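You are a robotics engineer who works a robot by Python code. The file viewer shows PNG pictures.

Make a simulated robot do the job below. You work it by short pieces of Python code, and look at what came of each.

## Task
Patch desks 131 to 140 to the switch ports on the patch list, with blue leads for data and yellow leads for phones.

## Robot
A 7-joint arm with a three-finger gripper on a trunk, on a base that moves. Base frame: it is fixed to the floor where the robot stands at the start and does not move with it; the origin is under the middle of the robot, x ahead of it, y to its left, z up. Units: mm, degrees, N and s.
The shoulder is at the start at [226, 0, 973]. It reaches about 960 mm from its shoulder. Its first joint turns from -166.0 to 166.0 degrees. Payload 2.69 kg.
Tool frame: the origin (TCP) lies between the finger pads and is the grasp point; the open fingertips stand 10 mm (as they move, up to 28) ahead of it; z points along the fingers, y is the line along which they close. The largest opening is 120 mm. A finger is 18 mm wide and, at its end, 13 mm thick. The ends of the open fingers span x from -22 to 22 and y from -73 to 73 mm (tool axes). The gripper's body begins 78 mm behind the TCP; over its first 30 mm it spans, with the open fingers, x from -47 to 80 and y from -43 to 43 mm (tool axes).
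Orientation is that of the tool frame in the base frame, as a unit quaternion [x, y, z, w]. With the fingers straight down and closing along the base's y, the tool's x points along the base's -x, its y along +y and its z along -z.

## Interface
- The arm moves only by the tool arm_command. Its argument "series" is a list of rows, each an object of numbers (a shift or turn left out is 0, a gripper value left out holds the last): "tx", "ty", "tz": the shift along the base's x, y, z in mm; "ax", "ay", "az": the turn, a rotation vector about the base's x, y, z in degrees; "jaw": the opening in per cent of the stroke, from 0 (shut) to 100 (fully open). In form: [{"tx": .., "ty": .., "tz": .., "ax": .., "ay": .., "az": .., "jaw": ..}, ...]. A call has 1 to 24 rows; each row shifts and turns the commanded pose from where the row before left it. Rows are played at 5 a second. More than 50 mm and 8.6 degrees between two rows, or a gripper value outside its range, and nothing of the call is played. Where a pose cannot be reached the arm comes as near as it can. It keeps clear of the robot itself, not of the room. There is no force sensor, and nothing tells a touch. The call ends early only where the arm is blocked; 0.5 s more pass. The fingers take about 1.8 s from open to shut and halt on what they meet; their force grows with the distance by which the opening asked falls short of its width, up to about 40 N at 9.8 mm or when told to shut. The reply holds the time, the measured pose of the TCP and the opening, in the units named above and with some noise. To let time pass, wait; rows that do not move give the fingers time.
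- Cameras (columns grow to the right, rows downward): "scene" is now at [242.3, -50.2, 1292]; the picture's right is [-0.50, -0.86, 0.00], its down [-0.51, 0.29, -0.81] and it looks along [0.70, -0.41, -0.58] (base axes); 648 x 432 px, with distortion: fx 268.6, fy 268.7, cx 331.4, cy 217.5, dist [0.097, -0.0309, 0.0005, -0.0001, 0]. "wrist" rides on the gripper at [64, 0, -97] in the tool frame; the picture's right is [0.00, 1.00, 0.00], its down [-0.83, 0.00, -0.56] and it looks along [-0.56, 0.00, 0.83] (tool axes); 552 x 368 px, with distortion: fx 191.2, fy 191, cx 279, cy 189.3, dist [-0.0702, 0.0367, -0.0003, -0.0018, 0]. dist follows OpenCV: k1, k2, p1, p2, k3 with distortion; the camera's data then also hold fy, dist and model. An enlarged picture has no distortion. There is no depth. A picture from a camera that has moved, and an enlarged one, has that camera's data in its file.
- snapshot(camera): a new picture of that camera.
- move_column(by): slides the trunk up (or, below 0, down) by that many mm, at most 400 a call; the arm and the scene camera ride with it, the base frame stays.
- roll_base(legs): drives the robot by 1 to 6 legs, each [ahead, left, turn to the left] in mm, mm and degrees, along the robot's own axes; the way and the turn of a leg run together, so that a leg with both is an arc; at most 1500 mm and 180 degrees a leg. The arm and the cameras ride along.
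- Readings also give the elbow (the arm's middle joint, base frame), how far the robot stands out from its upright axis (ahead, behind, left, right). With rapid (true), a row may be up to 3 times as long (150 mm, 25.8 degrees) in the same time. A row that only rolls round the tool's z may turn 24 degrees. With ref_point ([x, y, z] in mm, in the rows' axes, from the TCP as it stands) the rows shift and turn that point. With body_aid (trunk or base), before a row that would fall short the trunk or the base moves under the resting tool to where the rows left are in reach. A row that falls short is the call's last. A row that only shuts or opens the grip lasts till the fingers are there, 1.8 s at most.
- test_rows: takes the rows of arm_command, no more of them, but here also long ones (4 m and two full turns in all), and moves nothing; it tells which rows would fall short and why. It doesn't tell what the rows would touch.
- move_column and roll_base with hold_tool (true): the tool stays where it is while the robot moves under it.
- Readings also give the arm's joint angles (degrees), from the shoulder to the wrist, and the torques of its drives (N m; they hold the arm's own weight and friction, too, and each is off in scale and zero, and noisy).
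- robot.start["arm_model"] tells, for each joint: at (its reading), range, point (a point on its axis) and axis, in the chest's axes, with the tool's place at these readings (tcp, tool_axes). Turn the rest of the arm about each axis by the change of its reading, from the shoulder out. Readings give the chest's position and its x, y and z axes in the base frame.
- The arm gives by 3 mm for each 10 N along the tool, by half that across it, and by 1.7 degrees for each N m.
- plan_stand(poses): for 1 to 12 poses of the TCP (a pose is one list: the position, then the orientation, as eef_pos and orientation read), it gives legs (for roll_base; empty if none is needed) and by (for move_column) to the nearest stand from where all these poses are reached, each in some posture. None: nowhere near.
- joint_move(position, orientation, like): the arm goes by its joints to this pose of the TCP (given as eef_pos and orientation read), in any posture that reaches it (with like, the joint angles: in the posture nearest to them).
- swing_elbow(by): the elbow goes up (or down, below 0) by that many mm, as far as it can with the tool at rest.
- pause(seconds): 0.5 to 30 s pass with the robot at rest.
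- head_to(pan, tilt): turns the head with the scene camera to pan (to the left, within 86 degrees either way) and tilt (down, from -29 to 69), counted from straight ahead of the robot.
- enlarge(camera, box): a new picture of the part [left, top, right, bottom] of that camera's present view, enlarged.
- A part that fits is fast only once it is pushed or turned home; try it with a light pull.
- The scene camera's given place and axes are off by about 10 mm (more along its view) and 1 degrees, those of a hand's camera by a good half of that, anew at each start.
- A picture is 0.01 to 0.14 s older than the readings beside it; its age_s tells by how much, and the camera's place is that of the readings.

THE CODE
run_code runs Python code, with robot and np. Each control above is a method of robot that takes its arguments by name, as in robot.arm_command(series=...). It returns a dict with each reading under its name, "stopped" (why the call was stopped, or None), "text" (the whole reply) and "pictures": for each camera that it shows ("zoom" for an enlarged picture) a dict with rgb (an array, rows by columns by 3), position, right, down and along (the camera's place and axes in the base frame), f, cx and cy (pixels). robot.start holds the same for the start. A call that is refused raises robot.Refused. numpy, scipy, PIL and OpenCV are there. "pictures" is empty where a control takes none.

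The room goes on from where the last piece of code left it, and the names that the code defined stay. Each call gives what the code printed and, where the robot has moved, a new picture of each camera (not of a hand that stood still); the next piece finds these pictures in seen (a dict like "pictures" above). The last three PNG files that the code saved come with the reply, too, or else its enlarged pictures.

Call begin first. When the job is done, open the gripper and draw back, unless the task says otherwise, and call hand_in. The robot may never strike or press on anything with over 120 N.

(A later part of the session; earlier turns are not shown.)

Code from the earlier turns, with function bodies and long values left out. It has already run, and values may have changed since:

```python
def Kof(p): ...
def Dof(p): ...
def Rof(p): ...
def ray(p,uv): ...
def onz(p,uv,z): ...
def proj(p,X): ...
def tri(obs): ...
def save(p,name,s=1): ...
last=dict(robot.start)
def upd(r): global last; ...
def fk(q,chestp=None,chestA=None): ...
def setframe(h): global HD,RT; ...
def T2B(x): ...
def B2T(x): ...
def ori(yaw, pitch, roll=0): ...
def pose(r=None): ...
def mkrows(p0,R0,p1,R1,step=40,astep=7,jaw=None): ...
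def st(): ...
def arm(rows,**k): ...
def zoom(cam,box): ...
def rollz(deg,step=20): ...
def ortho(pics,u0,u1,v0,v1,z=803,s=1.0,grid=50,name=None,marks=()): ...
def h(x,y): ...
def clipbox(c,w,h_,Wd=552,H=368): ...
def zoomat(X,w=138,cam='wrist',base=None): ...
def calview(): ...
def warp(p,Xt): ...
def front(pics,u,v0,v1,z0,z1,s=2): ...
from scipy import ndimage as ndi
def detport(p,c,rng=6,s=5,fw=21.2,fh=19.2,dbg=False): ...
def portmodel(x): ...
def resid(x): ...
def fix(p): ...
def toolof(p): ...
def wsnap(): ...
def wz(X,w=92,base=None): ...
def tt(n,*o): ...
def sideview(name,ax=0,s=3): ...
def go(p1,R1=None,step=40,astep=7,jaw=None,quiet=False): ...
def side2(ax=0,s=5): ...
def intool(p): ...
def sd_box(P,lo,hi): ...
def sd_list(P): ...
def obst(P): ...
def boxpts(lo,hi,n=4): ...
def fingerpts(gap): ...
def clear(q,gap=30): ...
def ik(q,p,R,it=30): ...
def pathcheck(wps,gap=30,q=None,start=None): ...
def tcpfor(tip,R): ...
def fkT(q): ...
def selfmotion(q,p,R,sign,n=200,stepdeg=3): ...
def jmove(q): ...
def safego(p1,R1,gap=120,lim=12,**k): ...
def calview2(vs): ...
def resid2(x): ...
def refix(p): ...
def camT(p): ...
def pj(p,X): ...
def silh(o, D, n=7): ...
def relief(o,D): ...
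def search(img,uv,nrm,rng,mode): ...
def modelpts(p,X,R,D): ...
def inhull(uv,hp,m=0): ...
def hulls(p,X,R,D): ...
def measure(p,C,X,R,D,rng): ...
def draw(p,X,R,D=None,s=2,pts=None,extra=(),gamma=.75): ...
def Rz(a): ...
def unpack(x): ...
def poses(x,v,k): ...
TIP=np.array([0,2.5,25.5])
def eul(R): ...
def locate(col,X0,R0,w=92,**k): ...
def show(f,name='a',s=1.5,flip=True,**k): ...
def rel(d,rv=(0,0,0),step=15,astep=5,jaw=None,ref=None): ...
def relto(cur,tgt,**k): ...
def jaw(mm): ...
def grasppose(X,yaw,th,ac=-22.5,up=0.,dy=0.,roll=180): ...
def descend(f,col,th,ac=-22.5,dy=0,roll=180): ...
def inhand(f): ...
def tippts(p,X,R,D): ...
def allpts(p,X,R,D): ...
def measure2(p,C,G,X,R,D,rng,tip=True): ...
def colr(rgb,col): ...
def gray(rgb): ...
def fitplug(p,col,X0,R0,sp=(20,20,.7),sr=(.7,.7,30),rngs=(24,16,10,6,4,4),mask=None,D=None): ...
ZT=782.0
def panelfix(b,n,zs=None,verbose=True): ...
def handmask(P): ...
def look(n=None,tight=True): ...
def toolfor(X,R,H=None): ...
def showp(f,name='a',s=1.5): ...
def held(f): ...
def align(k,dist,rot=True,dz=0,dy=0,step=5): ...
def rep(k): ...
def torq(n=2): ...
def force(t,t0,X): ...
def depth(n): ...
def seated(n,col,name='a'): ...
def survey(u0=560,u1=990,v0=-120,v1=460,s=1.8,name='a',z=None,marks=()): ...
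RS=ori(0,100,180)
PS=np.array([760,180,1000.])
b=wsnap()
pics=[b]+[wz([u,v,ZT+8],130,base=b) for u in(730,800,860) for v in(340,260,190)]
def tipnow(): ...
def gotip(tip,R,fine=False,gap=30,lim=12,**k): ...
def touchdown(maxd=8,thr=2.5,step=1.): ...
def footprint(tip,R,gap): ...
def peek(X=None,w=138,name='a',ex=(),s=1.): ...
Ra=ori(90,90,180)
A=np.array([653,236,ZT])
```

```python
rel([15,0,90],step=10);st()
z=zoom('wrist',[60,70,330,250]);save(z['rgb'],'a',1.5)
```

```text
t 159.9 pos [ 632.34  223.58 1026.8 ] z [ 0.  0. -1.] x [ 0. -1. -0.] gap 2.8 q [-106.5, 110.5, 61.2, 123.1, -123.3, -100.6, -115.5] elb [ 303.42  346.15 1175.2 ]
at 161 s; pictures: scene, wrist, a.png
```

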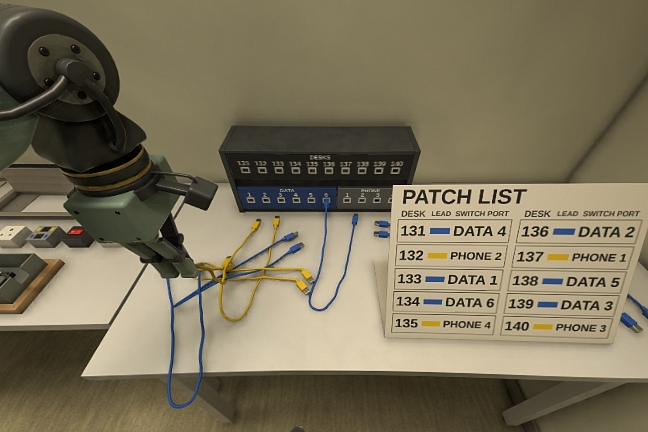

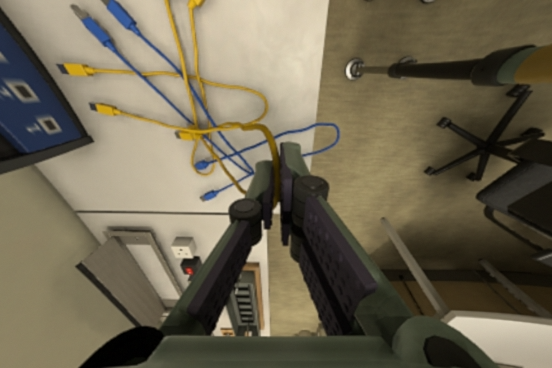

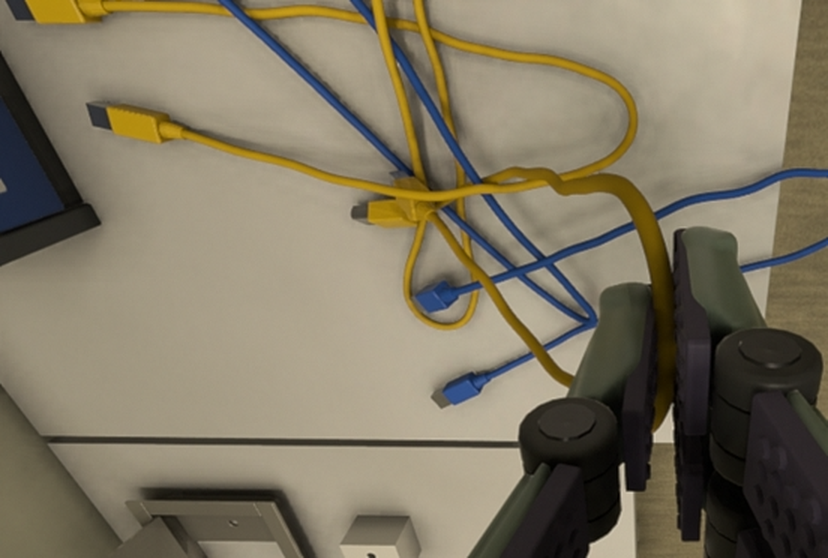

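```python
rel([35,0,70],step=8);st()
z=zoom('wrist',[60,70,330,250]);save(z['rgb'],'a',1.2)
z=zoom('scene',[130,190,330,330]);save(z['rgb'],'b',1)
```

```text
t 163.6 pos [ 667.33  222.73 1098.  ] z [ 0. -0. -1.] x [ 0.01 -1.    0.  ] gap 2.8 q [-96.0, 111.5, 55.9, 110.2, -124.3, -111.2, -117.7] elb [ 364.01  348.95 1181.2 ]
at 165 s; pictures: scene, wrist, a.png, b.png
```

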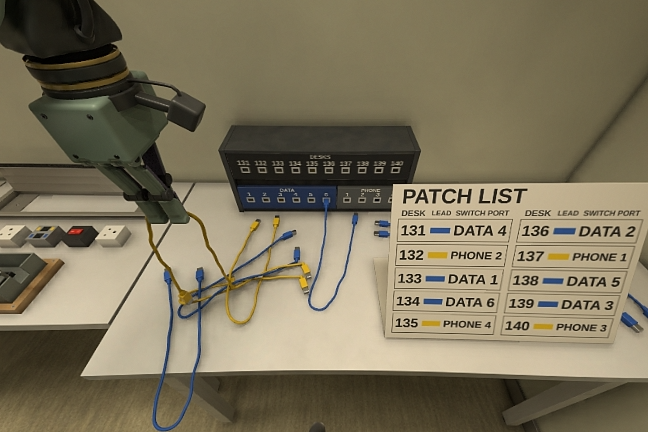

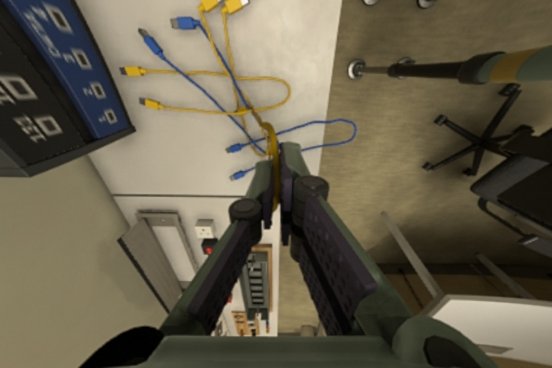

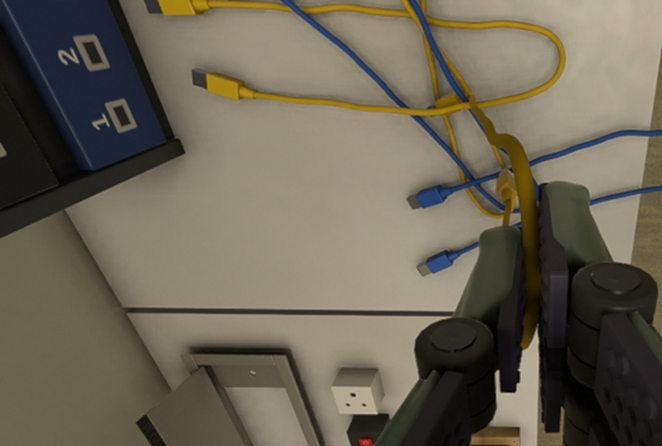

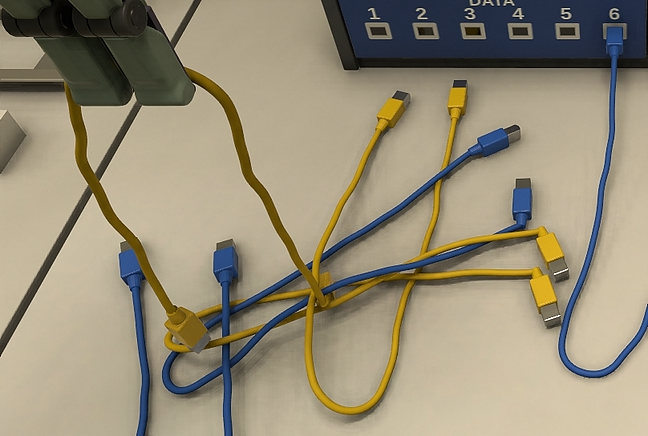

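```python
print(pathcheck([([730,215,1125],Ra),([760,205,1165],ori(90,90,180))]))
rel([55,-5,25],step=8);rel([25,-5,30],step=8);st()
z=zoom('scene',[130,190,330,330]);save(z['rgb'],'b',1)
```

```text
({}, array([ -79.,  121.,   62.,   88., -123., -115., -114.]), 0.0)
t 168.5 pos [ 728.21  216.86 1127.4 ] z [ 0. -0. -1.] x [ 0. -1.  0.] gap 2.8 q [-83.8, 113.2, 58.0, 97.8, -120.3, -115.3, -118.0] elb [ 429.98  337.95 1192.  ]
at 169 s; pictures: scene, wrist, b.png
```

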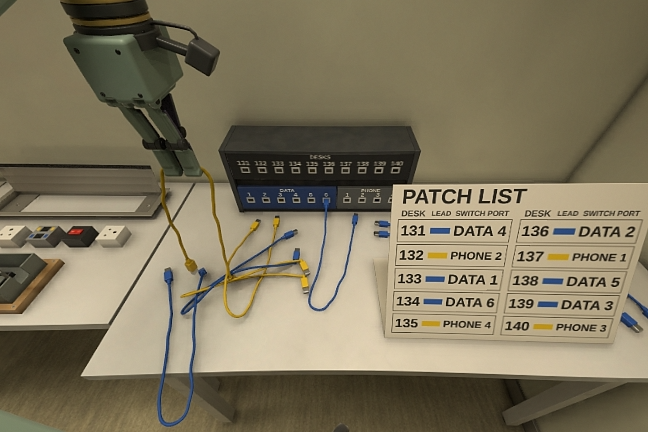

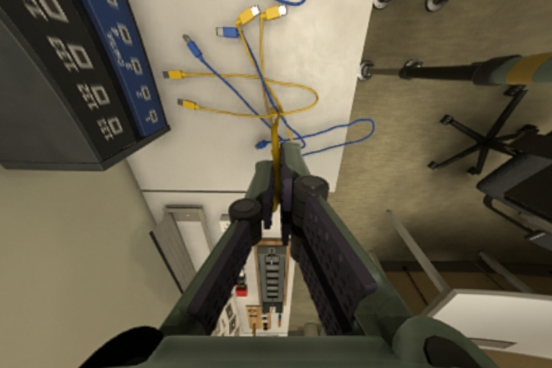

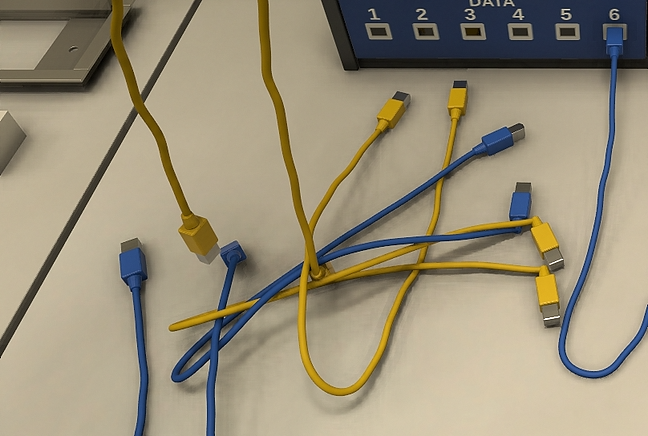

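```python
z=zoom('scene',[175,240,283,312]);save(z['rgb'],'a',1.5)
z=zoom('wrist',[230,75,322,137]);save(z['rgb'],'b',1.5)
```

```text
at 169 s; pictures: a.png, b.png
```

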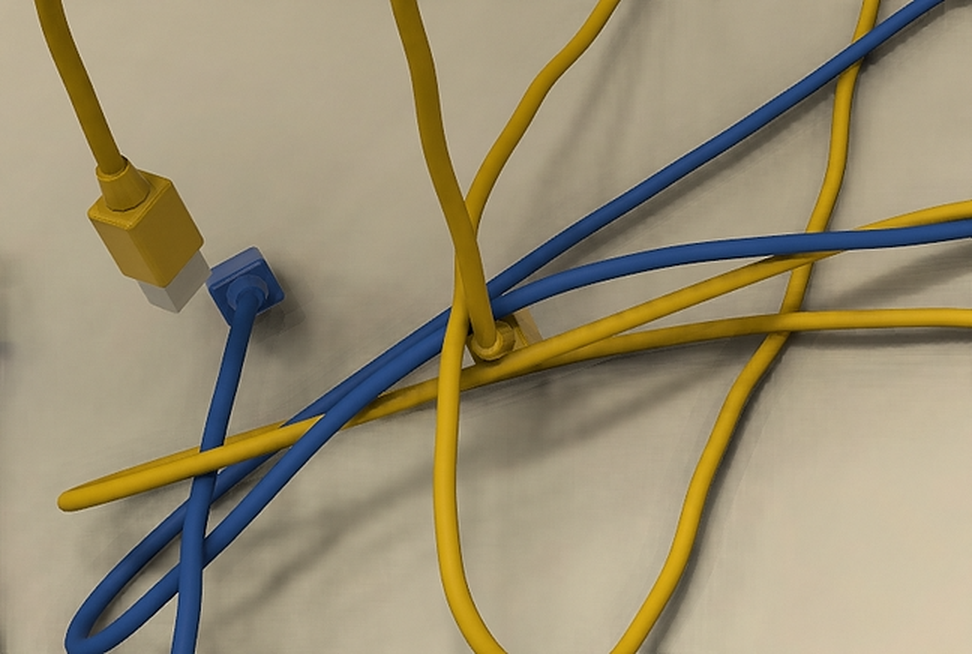

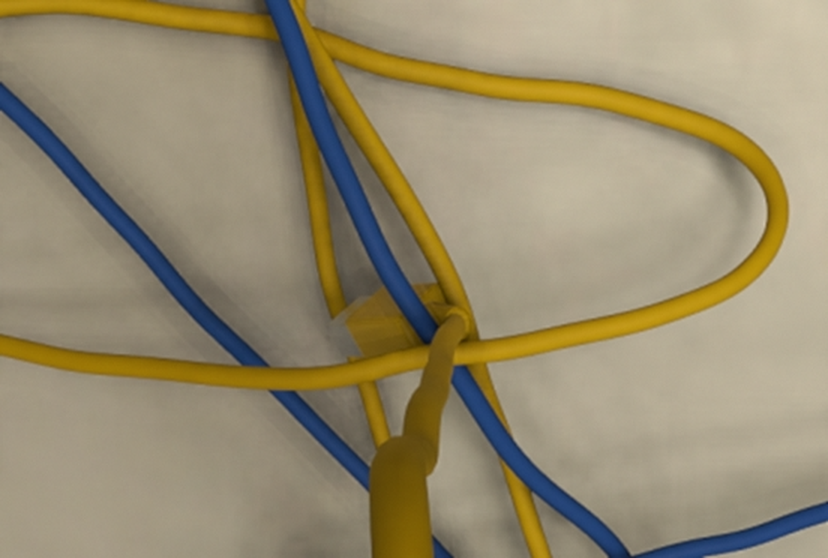

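```python
rel([0,-10,25],step=8)
def wiggle(d,n=3):
    d=T2B(d);a=dict(tx=float(d[0]),ty=float(d[1]),tz=float(d[2]));b={k:-v for k,v in a.items()}
    return arm(([a,b,b,a]*n))
wiggle([0,25,0],2);robot.pause(seconds=1);st()
z=zoom('scene',[140,200,330,327]);save(z['rgb'],'a',1.2)
```

```text
t 170.0 pos [ 727.72  219.04 1127.4 ] z [ 0. -0. -1.] x [ 0. -1.  0.] gap 2.8 q [-83.9, 113.1, 58.0, 97.8, -120.2, -115.3, -117.8] elb [ 434.01  337.92 1191.1 ]
at 171 s; pictures: scene, wrist, a.png
```

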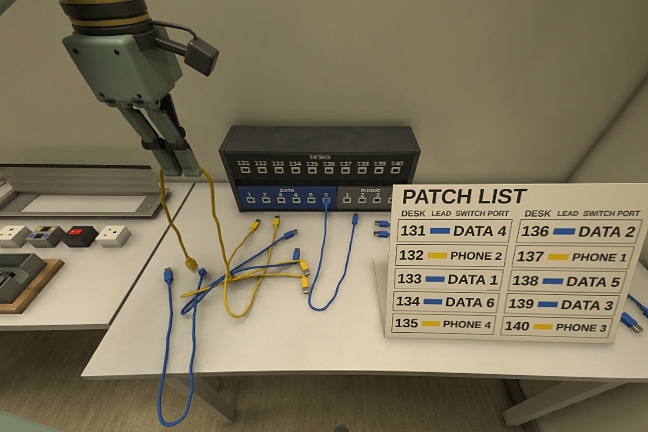

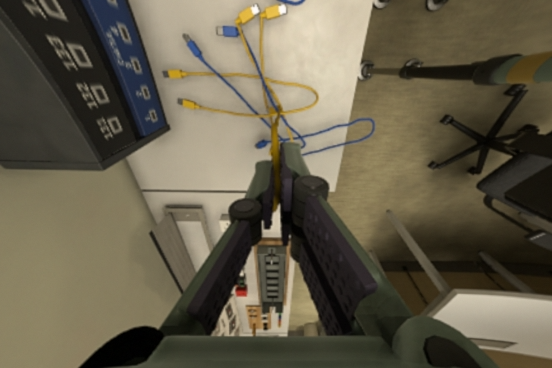

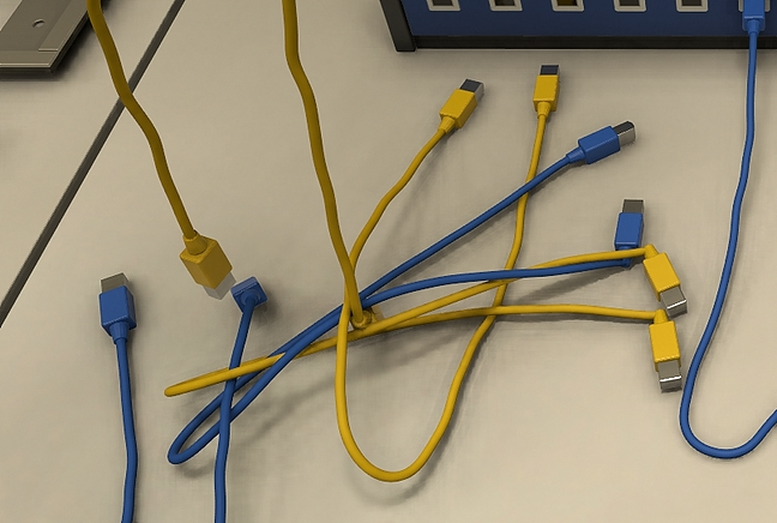

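```python
def arm(rows,**k):
    r=None
    for i in range(0,len(rows),24):
        r=upd(robot.arm_command(series=rows[i:i+24],**k));pre=r['text'].split('time:')[0].strip()
        if pre: print('ARM:',pre[:300])
        if r.get('stopped'): break
    return r
def tiltabout(rv,**k):
    p,R=pose();return rel([0,0,0],rv,ref=R@TIP,**k)
tiltabout([0,-25,0]);st()
rel([0,-10,25],step=8);wiggle([0,20,0],2);robot.pause(seconds=1);st()
z=zoom('scene',[140,200,330,327]);save(z['rgb'],'a',1.2)
```

```text
t 172.5 pos [ 716.3  219.1 1125.3] z [ 0.42 -0.   -0.91] x [ 0.   -1.    0.01] gap 2.8 q [-96.1, 102.7, 45.9, 115.8, -110.9, -99.7, -120.2] elb [ 355.77  366.64 1135.9 ]
t 176.4 pos [ 717.92  209.36 1150.8 ] z [ 0.42 -0.01 -0.91] x [ 0.   -1.    0.01] gap 2.8 q [-94.3, 105.4, 43.8, 112.8, -112.9, -101.4, -121.1] elb [ 366.82  362.84 1154.2 ]
at 178 s; pictures: scene, wrist, a.png
```

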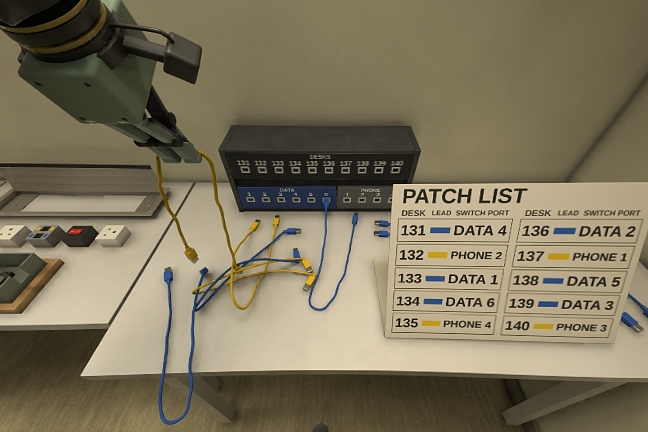

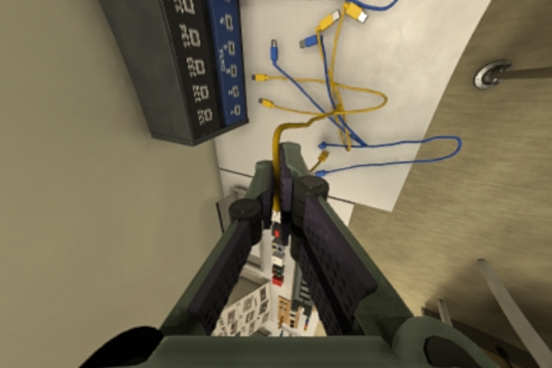

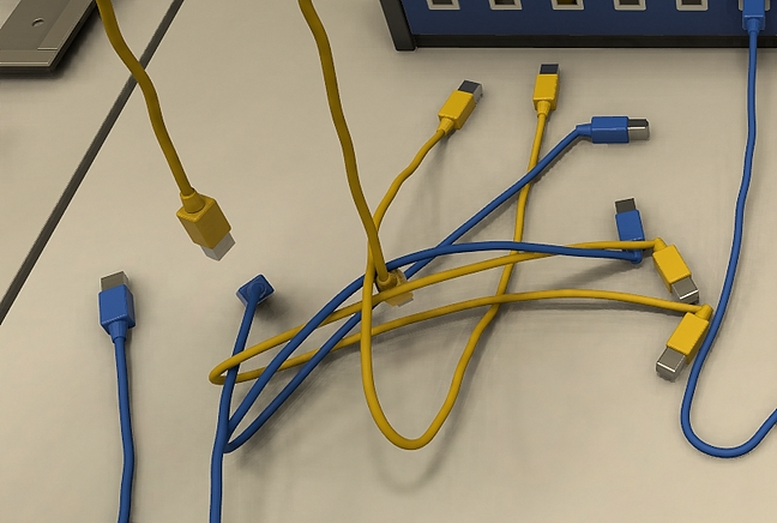

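```python
z=zoom('scene',[190,240,298,312]);save(z['rgb'],'a',1.5)
z=zoom('wrist',[280,50,400,160]);save(z['rgb'],'b',1.7)
```

```text
at 178 s; pictures: a.png, b.png
```

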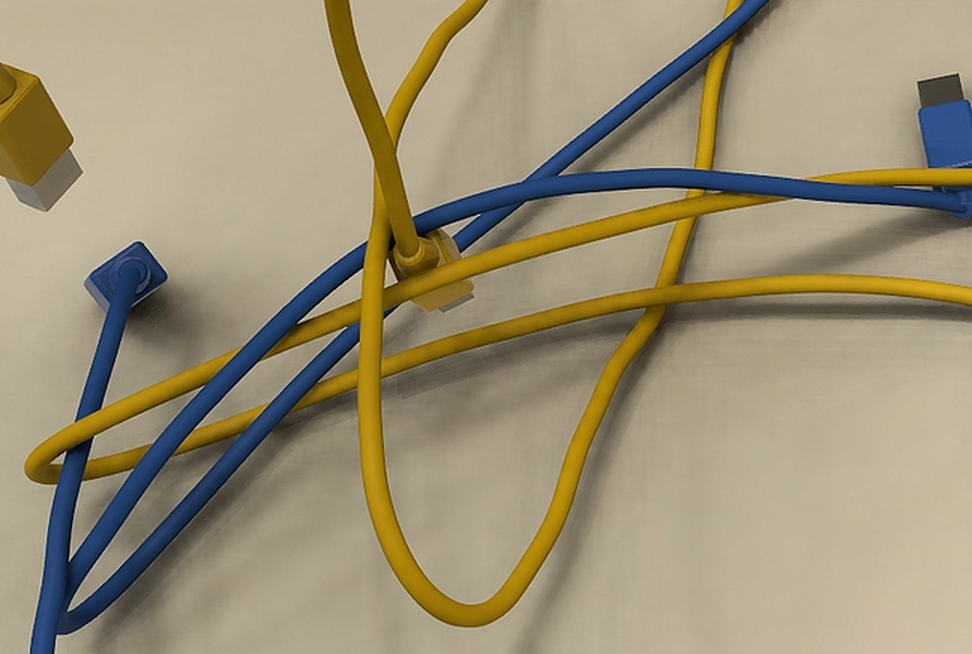

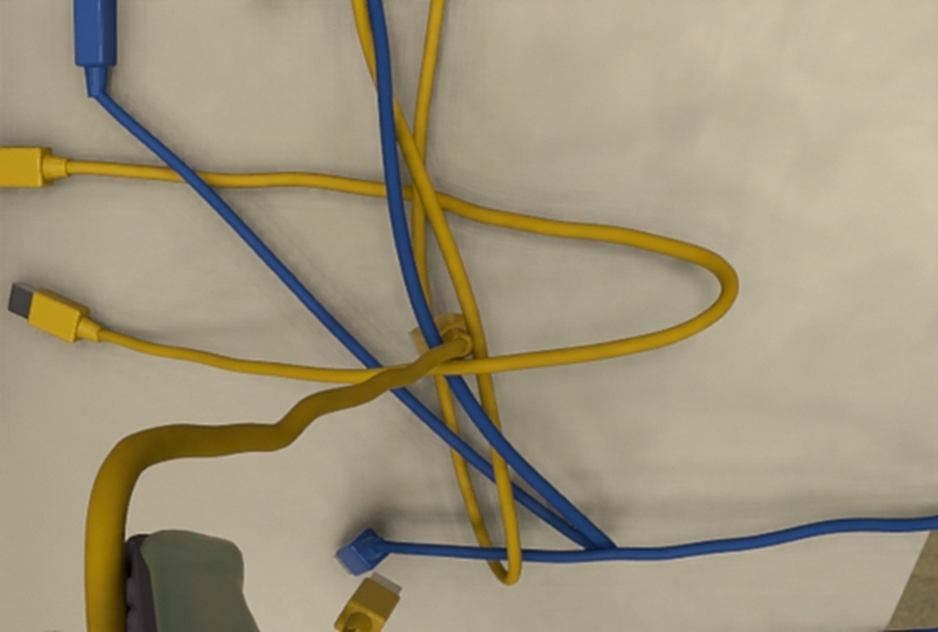

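```python
def tippath(pts,R,step=15,gap=10,lim=10):
    Rs_=R if isinstance(R,list) else [R]*len(pts)
    w,q,e=pathcheck([(np.array(t,float)-r_@TIP,r_) for t,r_ in zip(pts,Rs_)],gap=gap);w={a:b for a,b in w.items() if a!='fing-table'}
    if (w and min(w.values())<lim) or e>.01: print('UNSAFE',w,q,e);raise RuntimeError('unsafe')
    p,Rc=pose();rows=[]
    for t,r_ in zip(pts,Rs_):
        p1=np.array(t,float)-r_@TIP;rows+=mkrows(p,Rc,p1,r_,step,5);p,Rc=p1,r_
    return arm(rows)
tippath([[720,200,1075],[690,130,1040],[650,50,960],[625,0,870],[615,-20,800]],Ra);st()
```

```text
UNSAFE {'hand-list': 33} [ -65.  123.   94.  146. -110.  -62. -164.] 0.042
Traceback (most recent call last):
  File "code57", line 10, in <module>
    tippath([[720,200,1075],[690,130,1040],[650,50,960],[625,0,870],[615,-20,800]],Ra);st()
    ~~~~~~~^^^^^^^^^^^^^^^^^^^^^^^^^^^^^^^^^^^^^^^^^^^^^^^^^^^^^^^^^^^^^^^^^^^^^^^^^^^
  File "code57", line 5, in tippath
    if (w and min(w.values())<lim) or e>.01: print('UNSAFE',w,q,e);raise RuntimeError('unsafe')
                                                                   ^^^^^^^^^^^^^^^^^^^^^^^^^^^^
RuntimeError: unsafe
at 178 s; pictures: none, as the robot has not moved
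```

```python
Rb=ori(85,90,180)
tippath([[720,200,1075],[690,130,1040],[655,60,960],[640,30,880],[635,15,800],[635,15,787]],Rb);st()
jaw(22);rel([0,0,60]);go([700,150,980],ori(20,95,180),jaw=100);safego(PS,RS);SP=survey(u0=540);st()
```

```text
t 185.8 pos [639.59  13.66 812.8 ] z [-0.01  0.01 -1.  ] x [-0.09 -1.   -0.01] gap 2.8 q [-72.1, 104.0, 91.0, 146.6, -97.2, -78.2, -158.4] elb [ 506.54  338.92 1121.7 ]
t 191.4 pos [760.48 179.79 999.3 ] z [-0.17  0.   -0.99] x [-0.99  0.    0.17] gap 120.0 q [-75.0, 107.7, 74.0, 102.9, -116.7, -109.3, -33.8] elb [ 486.55  340.24 1151.  ]
at 192 s; pictures: scene, wrist, a.png
```

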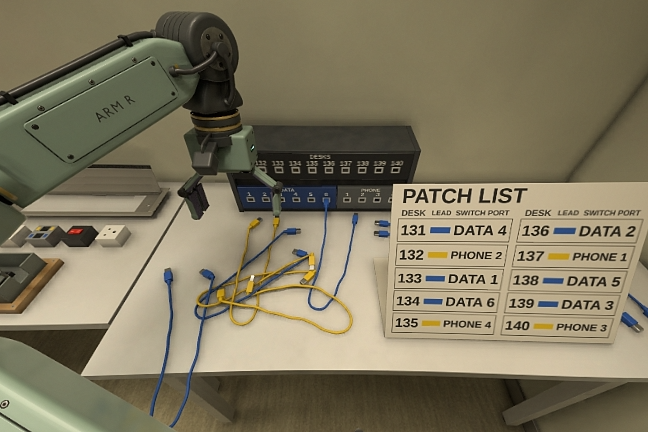

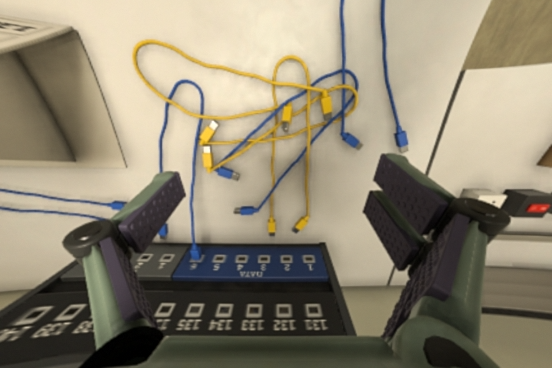

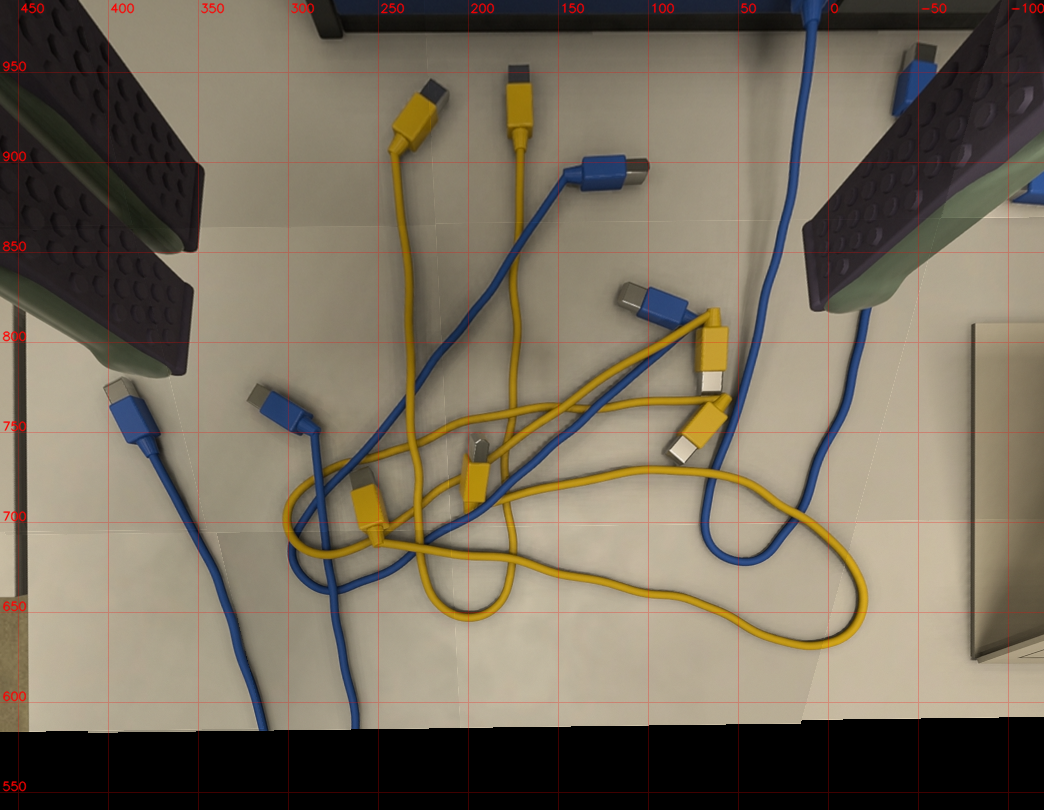

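```python
safego([770,200,925],ori(0,97,180));robot.pause(seconds=.5);b=wsnap()
pics=[b]+[wz([u,v,ZT+8],130,base=b) for u in(660,720,790) for v in(290,220,150,80)]
ortho(pics,630,840,40,340,z=ZT+8,s=3.8,name='a');upd(robot.head_to(pan=10,tilt=55));
```

```text
at 194 s; pictures: scene, wrist, a.png
```

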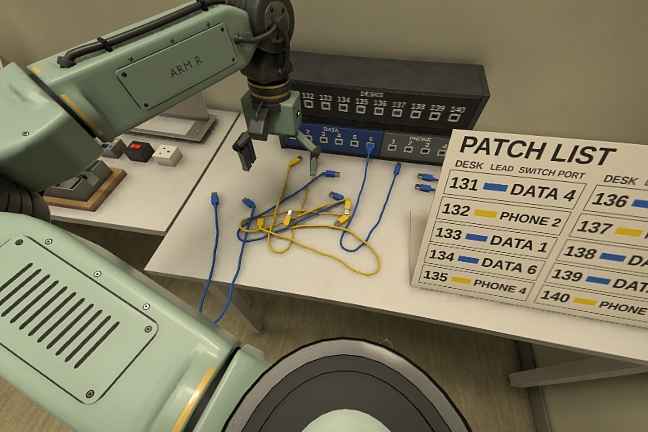

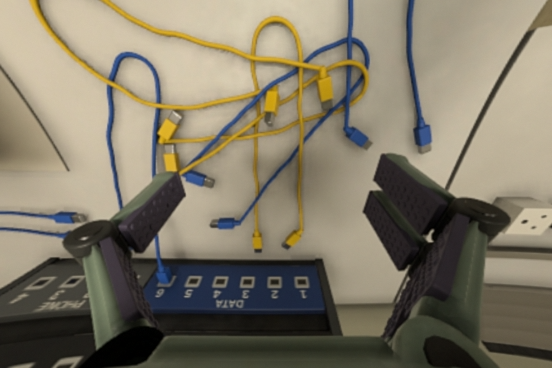

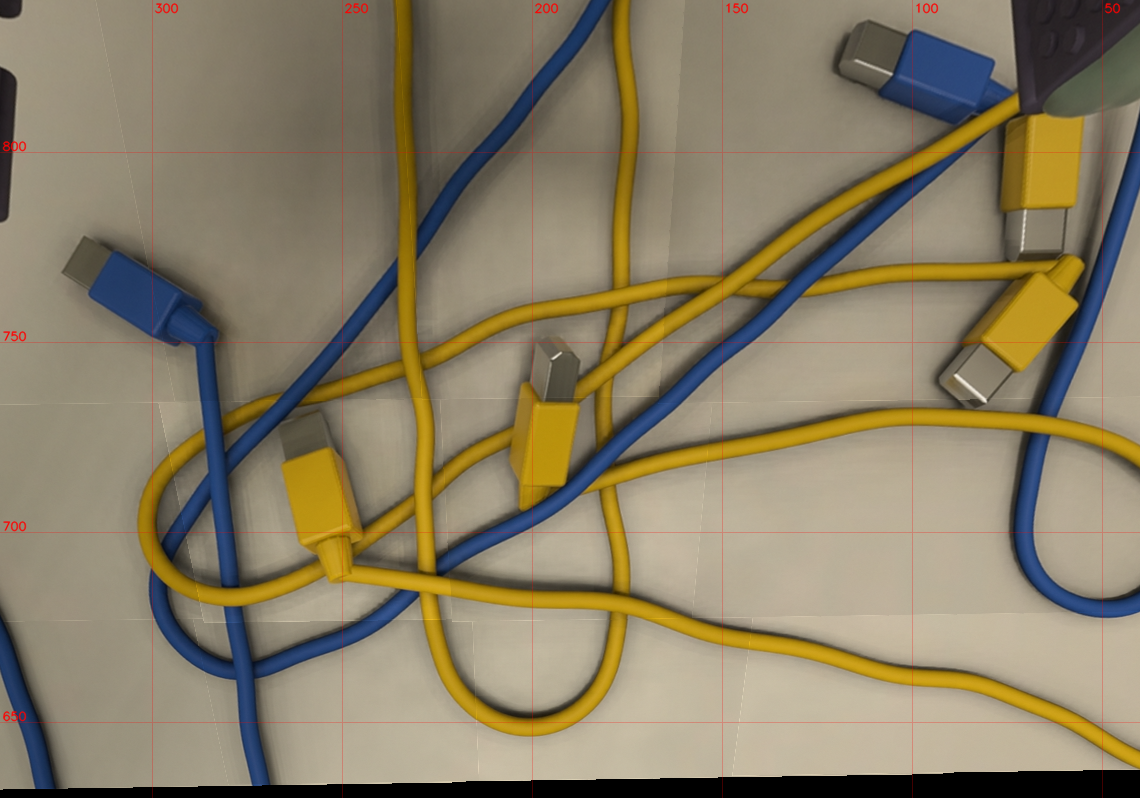

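```python
def grabcable(pt,yaw,gap=22,z=None,view=True):
    R=ori(yaw,90,180);z=ZT if z is None else z
    gotip([pt[0],pt[1],z+45],R,fine=True,jaw=gap/1.2,gap=gap,lim=8)
    if view: robot.pause(seconds=.5);peek([pt[0],pt[1],z],138,'g',footprint([pt[0],pt[1],z],R,gap),.8)
    rel([0,0,-41]);touchdown(maxd=8,thr=2);rel([0,0,.5]);jaw(0);print('gap',last['finger_gap'])
upd(robot.head_to(pan=5,tilt=48))
grabcable([615,268],5)
rel([-8,0,40],step=8);rel([-10,15,50],step=8);st()
z=zoom('wrist',[140,110,420,300]);save(z['rgb'][::-1,::-1],'a',1.2)
```

```text
touch after 4.0 F [ 0.16  0.05 -2.64] tip [617.33 267.96 781.05]
gap 2.9
t 209.7 pos [601.67 280.75 896.7 ] z [ 0.  0. -1.] x [-1.   -0.08  0.  ] gap 2.9 q [-114.8, 99.2, 76.9, 130.7, -105.6, -93.8, -22.4] elb [ 254.24  354.9  1100.6 ]
at 210 s; pictures: scene, wrist, g.png, a.png
```

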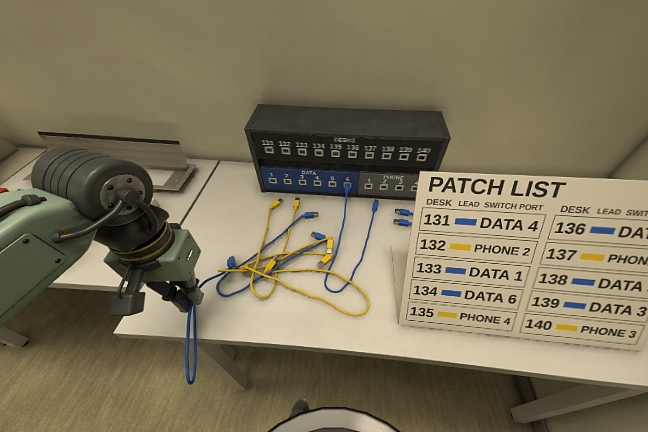

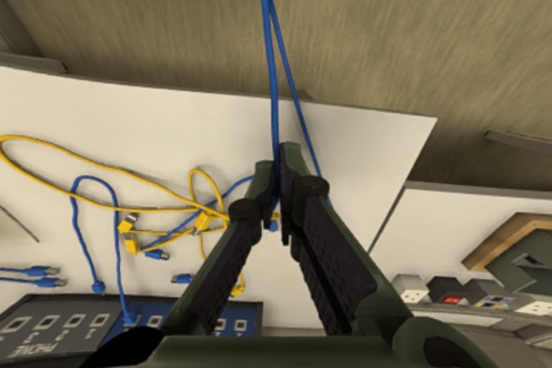

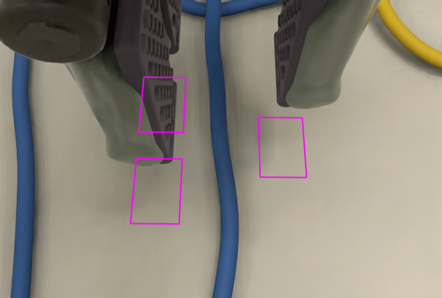

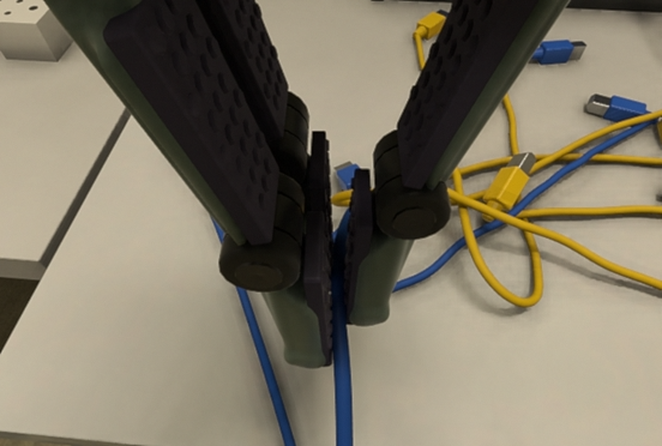

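```python
def szoom(X,w=160,name='a',s=1.):
    z=zoomat(X,w,cam='scene');save(z['rgb'],name,s);return z
tippath([[560,275,875],[510,275,900]],ori(5,103,180),step=10);st();szoom([680,260,800],170)
```

```text
t 212.9 pos [515.43 272.65 924.5 ] z [-0.23 -0.03 -0.97] x [-0.97 -0.08  0.23] gap 2.9 q [-119.3, 96.2, 69.9, 133.2, -113.8, -112.2, -23.0] elb [ 221.67  344.62 1082.2 ]
at 213 s; pictures: scene, wrist, a.png
```

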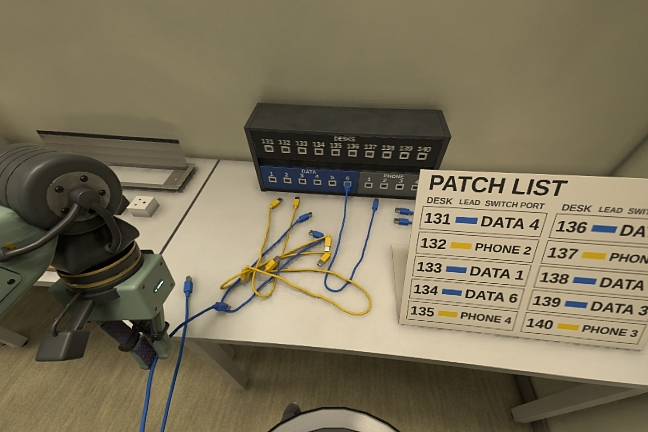

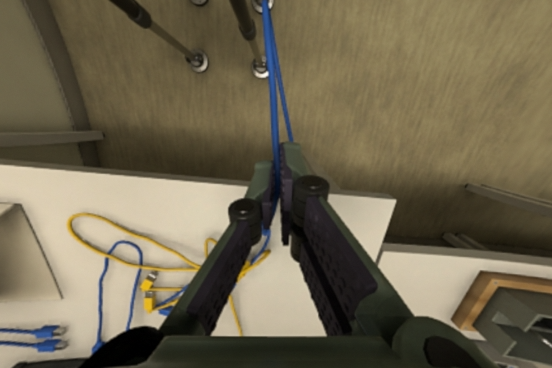

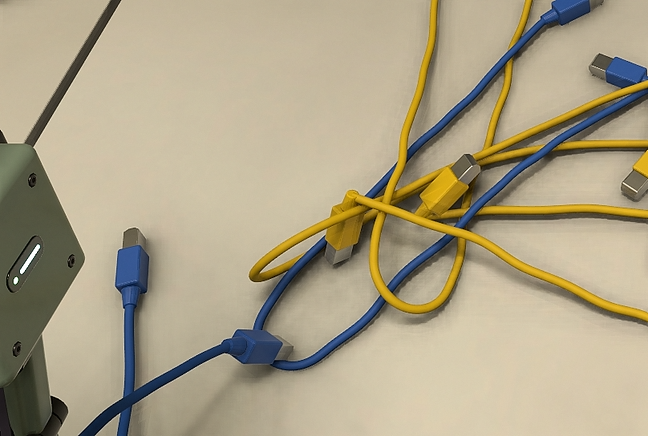

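```python
R0_=ori(0,90,180)
tippath([[540,290,950],[640,350,940],[780,370,900]],[ori(5,100,180),R0_,R0_],step=15);st();szoom([760,350,820],260)
```

```text
t 218.1 pos [781.22 367.89 927.7 ] z [ 0.    0.01 -1.  ] x [-1.  0. -0.] gap 2.9 q [-86.9, 103.4, 84.4, 91.2, -103.1, -95.1, -5.6] elb [ 419.36  367.22 1123.4 ]
at 219 s; pictures: scene, wrist, a.png
```

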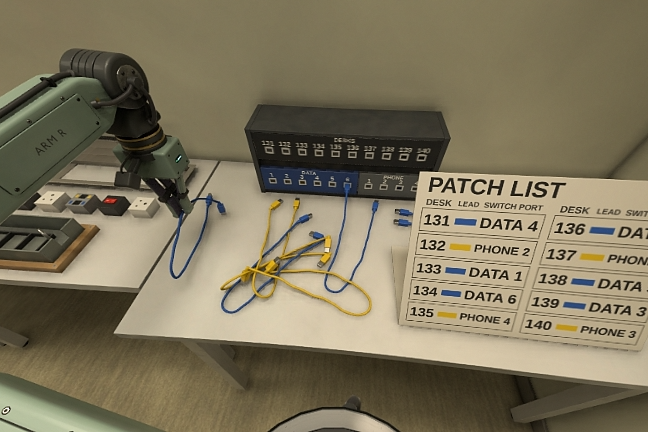

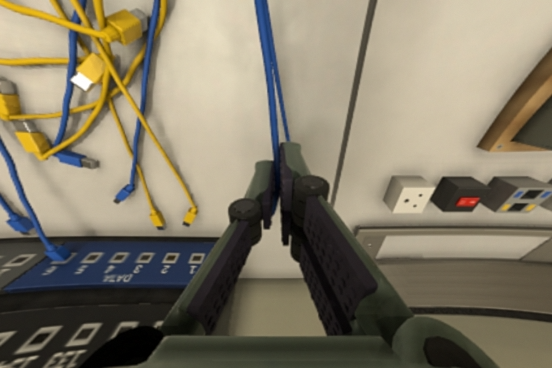

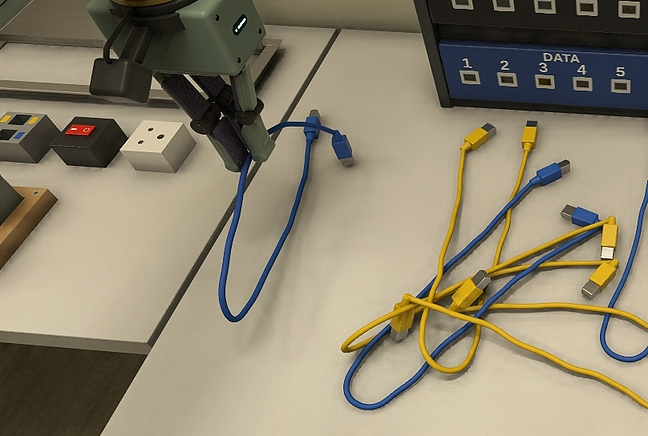

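```python
tippath([[800,355,850],[795,350,787]],R0_,step=10);jaw(22);rel([0,0,60]);safego(PS,RS,jaw=100);SP=survey(u0=570,u1=1030,s=1.7)
```

```text
at 226 s; pictures: scene, wrist, a.png
```

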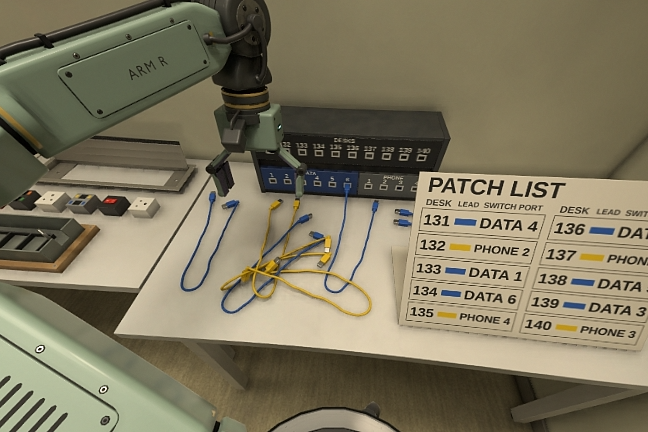

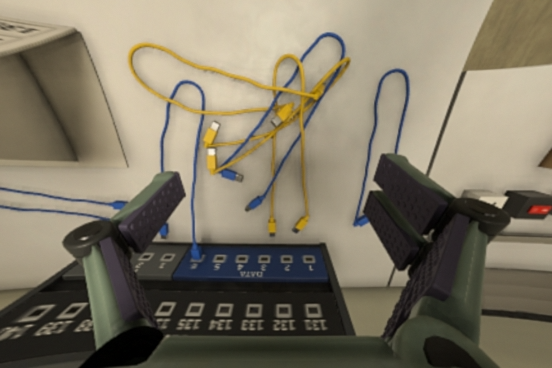

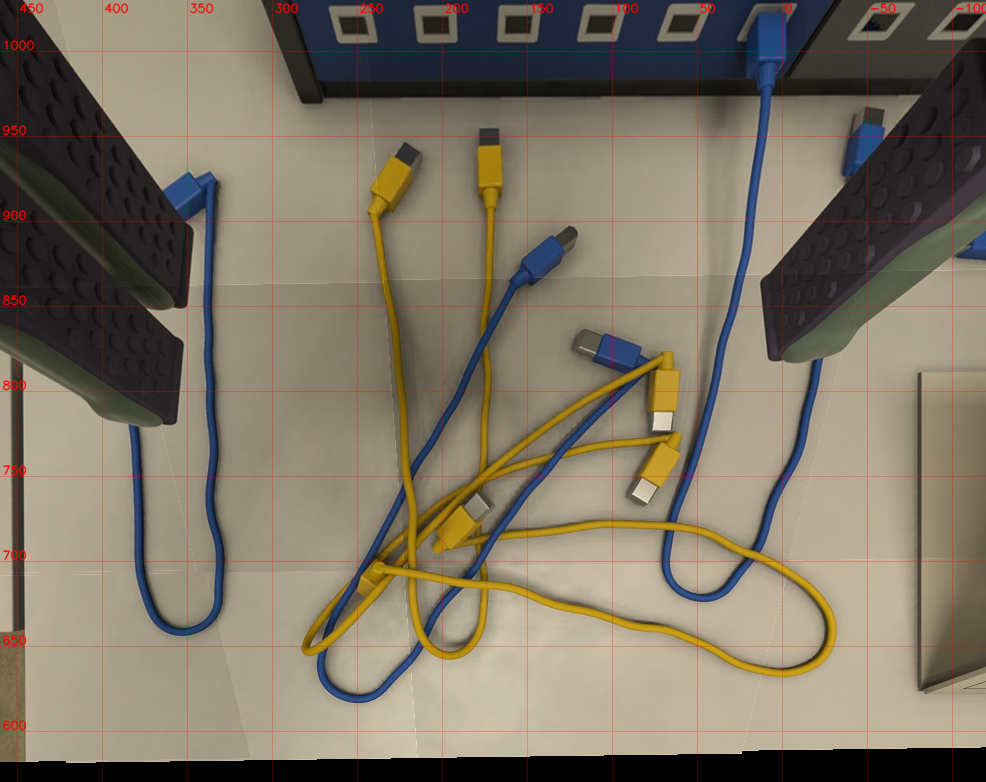

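```python
grabcable([660,-24],0,view=True)
R1_=ori(0,75,180)
tippath([[650,-30,830],[635,-70,900],[620,-120,960]],[R0_,R0_,ori(0,82,180)],step=10);st();szoom([700,100,820],260)
```

```text
touch after 2.0 F [-0.27  0.03 -2.55] tip [660.   -24.05 782.84]
gap 1.3
t 240.1 pos [ 615.48 -123.54  984.5 ] z [ 0.14 -0.   -0.99] x [-0.99  0.01 -0.14] gap 0.2 q [-45.5, 110.9, 59.0, 139.2, -118.7, -93.9, -99.5] elb [ 621.1   234.25 1181.8 ]
at 240 s; pictures: scene, wrist, g.png, a.png
```

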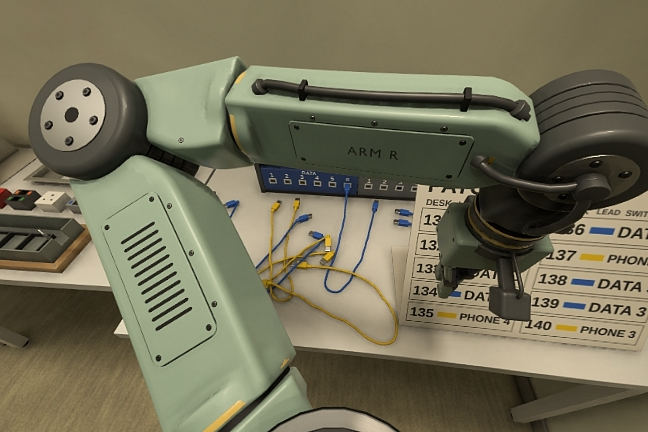

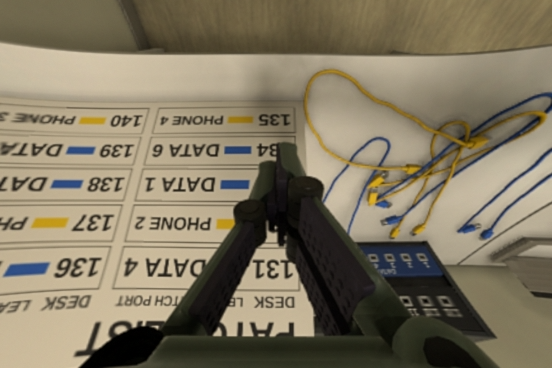

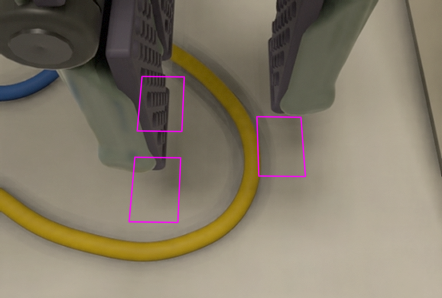

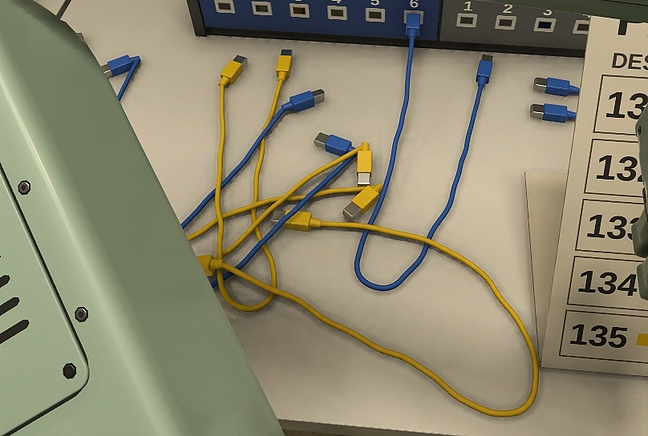

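```python
def findcable(pt,col,yaw=None,z=None,rad=14):
    z=ZT+2.5 if z is None else z;p=wz([pt[0],pt[1],z],120);s=4;H=30
    im=ortho([p],pt[0]-H,pt[0]+H,pt[1]-H,pt[1]+H,z=z,s=s,grid=0);m=colr(im,col)>.5;dt=ndi.distance_transform_edt(m)/s
    ii,jj=np.nonzero((dt>1.4)&(dt>=ndi.maximum_filter(dt,5)-.3));Q=np.c_[pt[0]+H-(ii+.5)/s,pt[1]+H-(jj+.5)/s]
    c=Q[np.argmin(np.linalg.norm(Q-pt[:2],axis=1))];N=Q[np.linalg.norm(Q-c,axis=1)<9];c=N.mean(0);d=np.linalg.svd(N-c)[2][0];a=np.degrees(np.arctan2(d[1],d[0]))
    if yaw is not None: a=yaw+(a-yaw+90)%180-90
    if np.linalg.norm(c-pt[:2])>rad: raise RuntimeError('cable far %s'%c)
    return c,a,toolof(p)
def grabcable(pt,yaw,col,gap=22,z=None,view=True,keepyaw=False):
    R=ori(yaw,90,180);zz=ZT if z is None else z;pt=np.array(pt,float)
    gotip([pt[0],pt[1],zz+40],R,jaw=gap/1.2,gap=gap,lim=8);robot.pause(seconds=.5)
    c,a,tl=findcable(pt,col,yaw,zz+2.5)
    if keepyaw or abs(a-yaw)>35: a=yaw
    R=ori(a,90,180);print('cable',c,a)
    relto(tl,(np.array([c[0],c[1],zz+14])-R@TIP,R));robot.pause(seconds=.5)
    if view: peek([c[0],c[1],zz],138,'g',footprint([c[0],c[1],zz],R,gap),.7)
    rel([0,0,-10]);touchdown(maxd=8,thr=3.5);rel([0,0,.5]);jaw(0);print('gap',last['finger_gap'])
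    return last['finger_gap']>2.
tippath([[620,-30,960]],ori(0,88,180),step=30);safego([740,120,1000],RS,jaw=100);SP=survey(u0=550,u1=980,v0=-130,v1=330,s=2)
```

```text
at 243 s; pictures: scene, wrist, a.png
```

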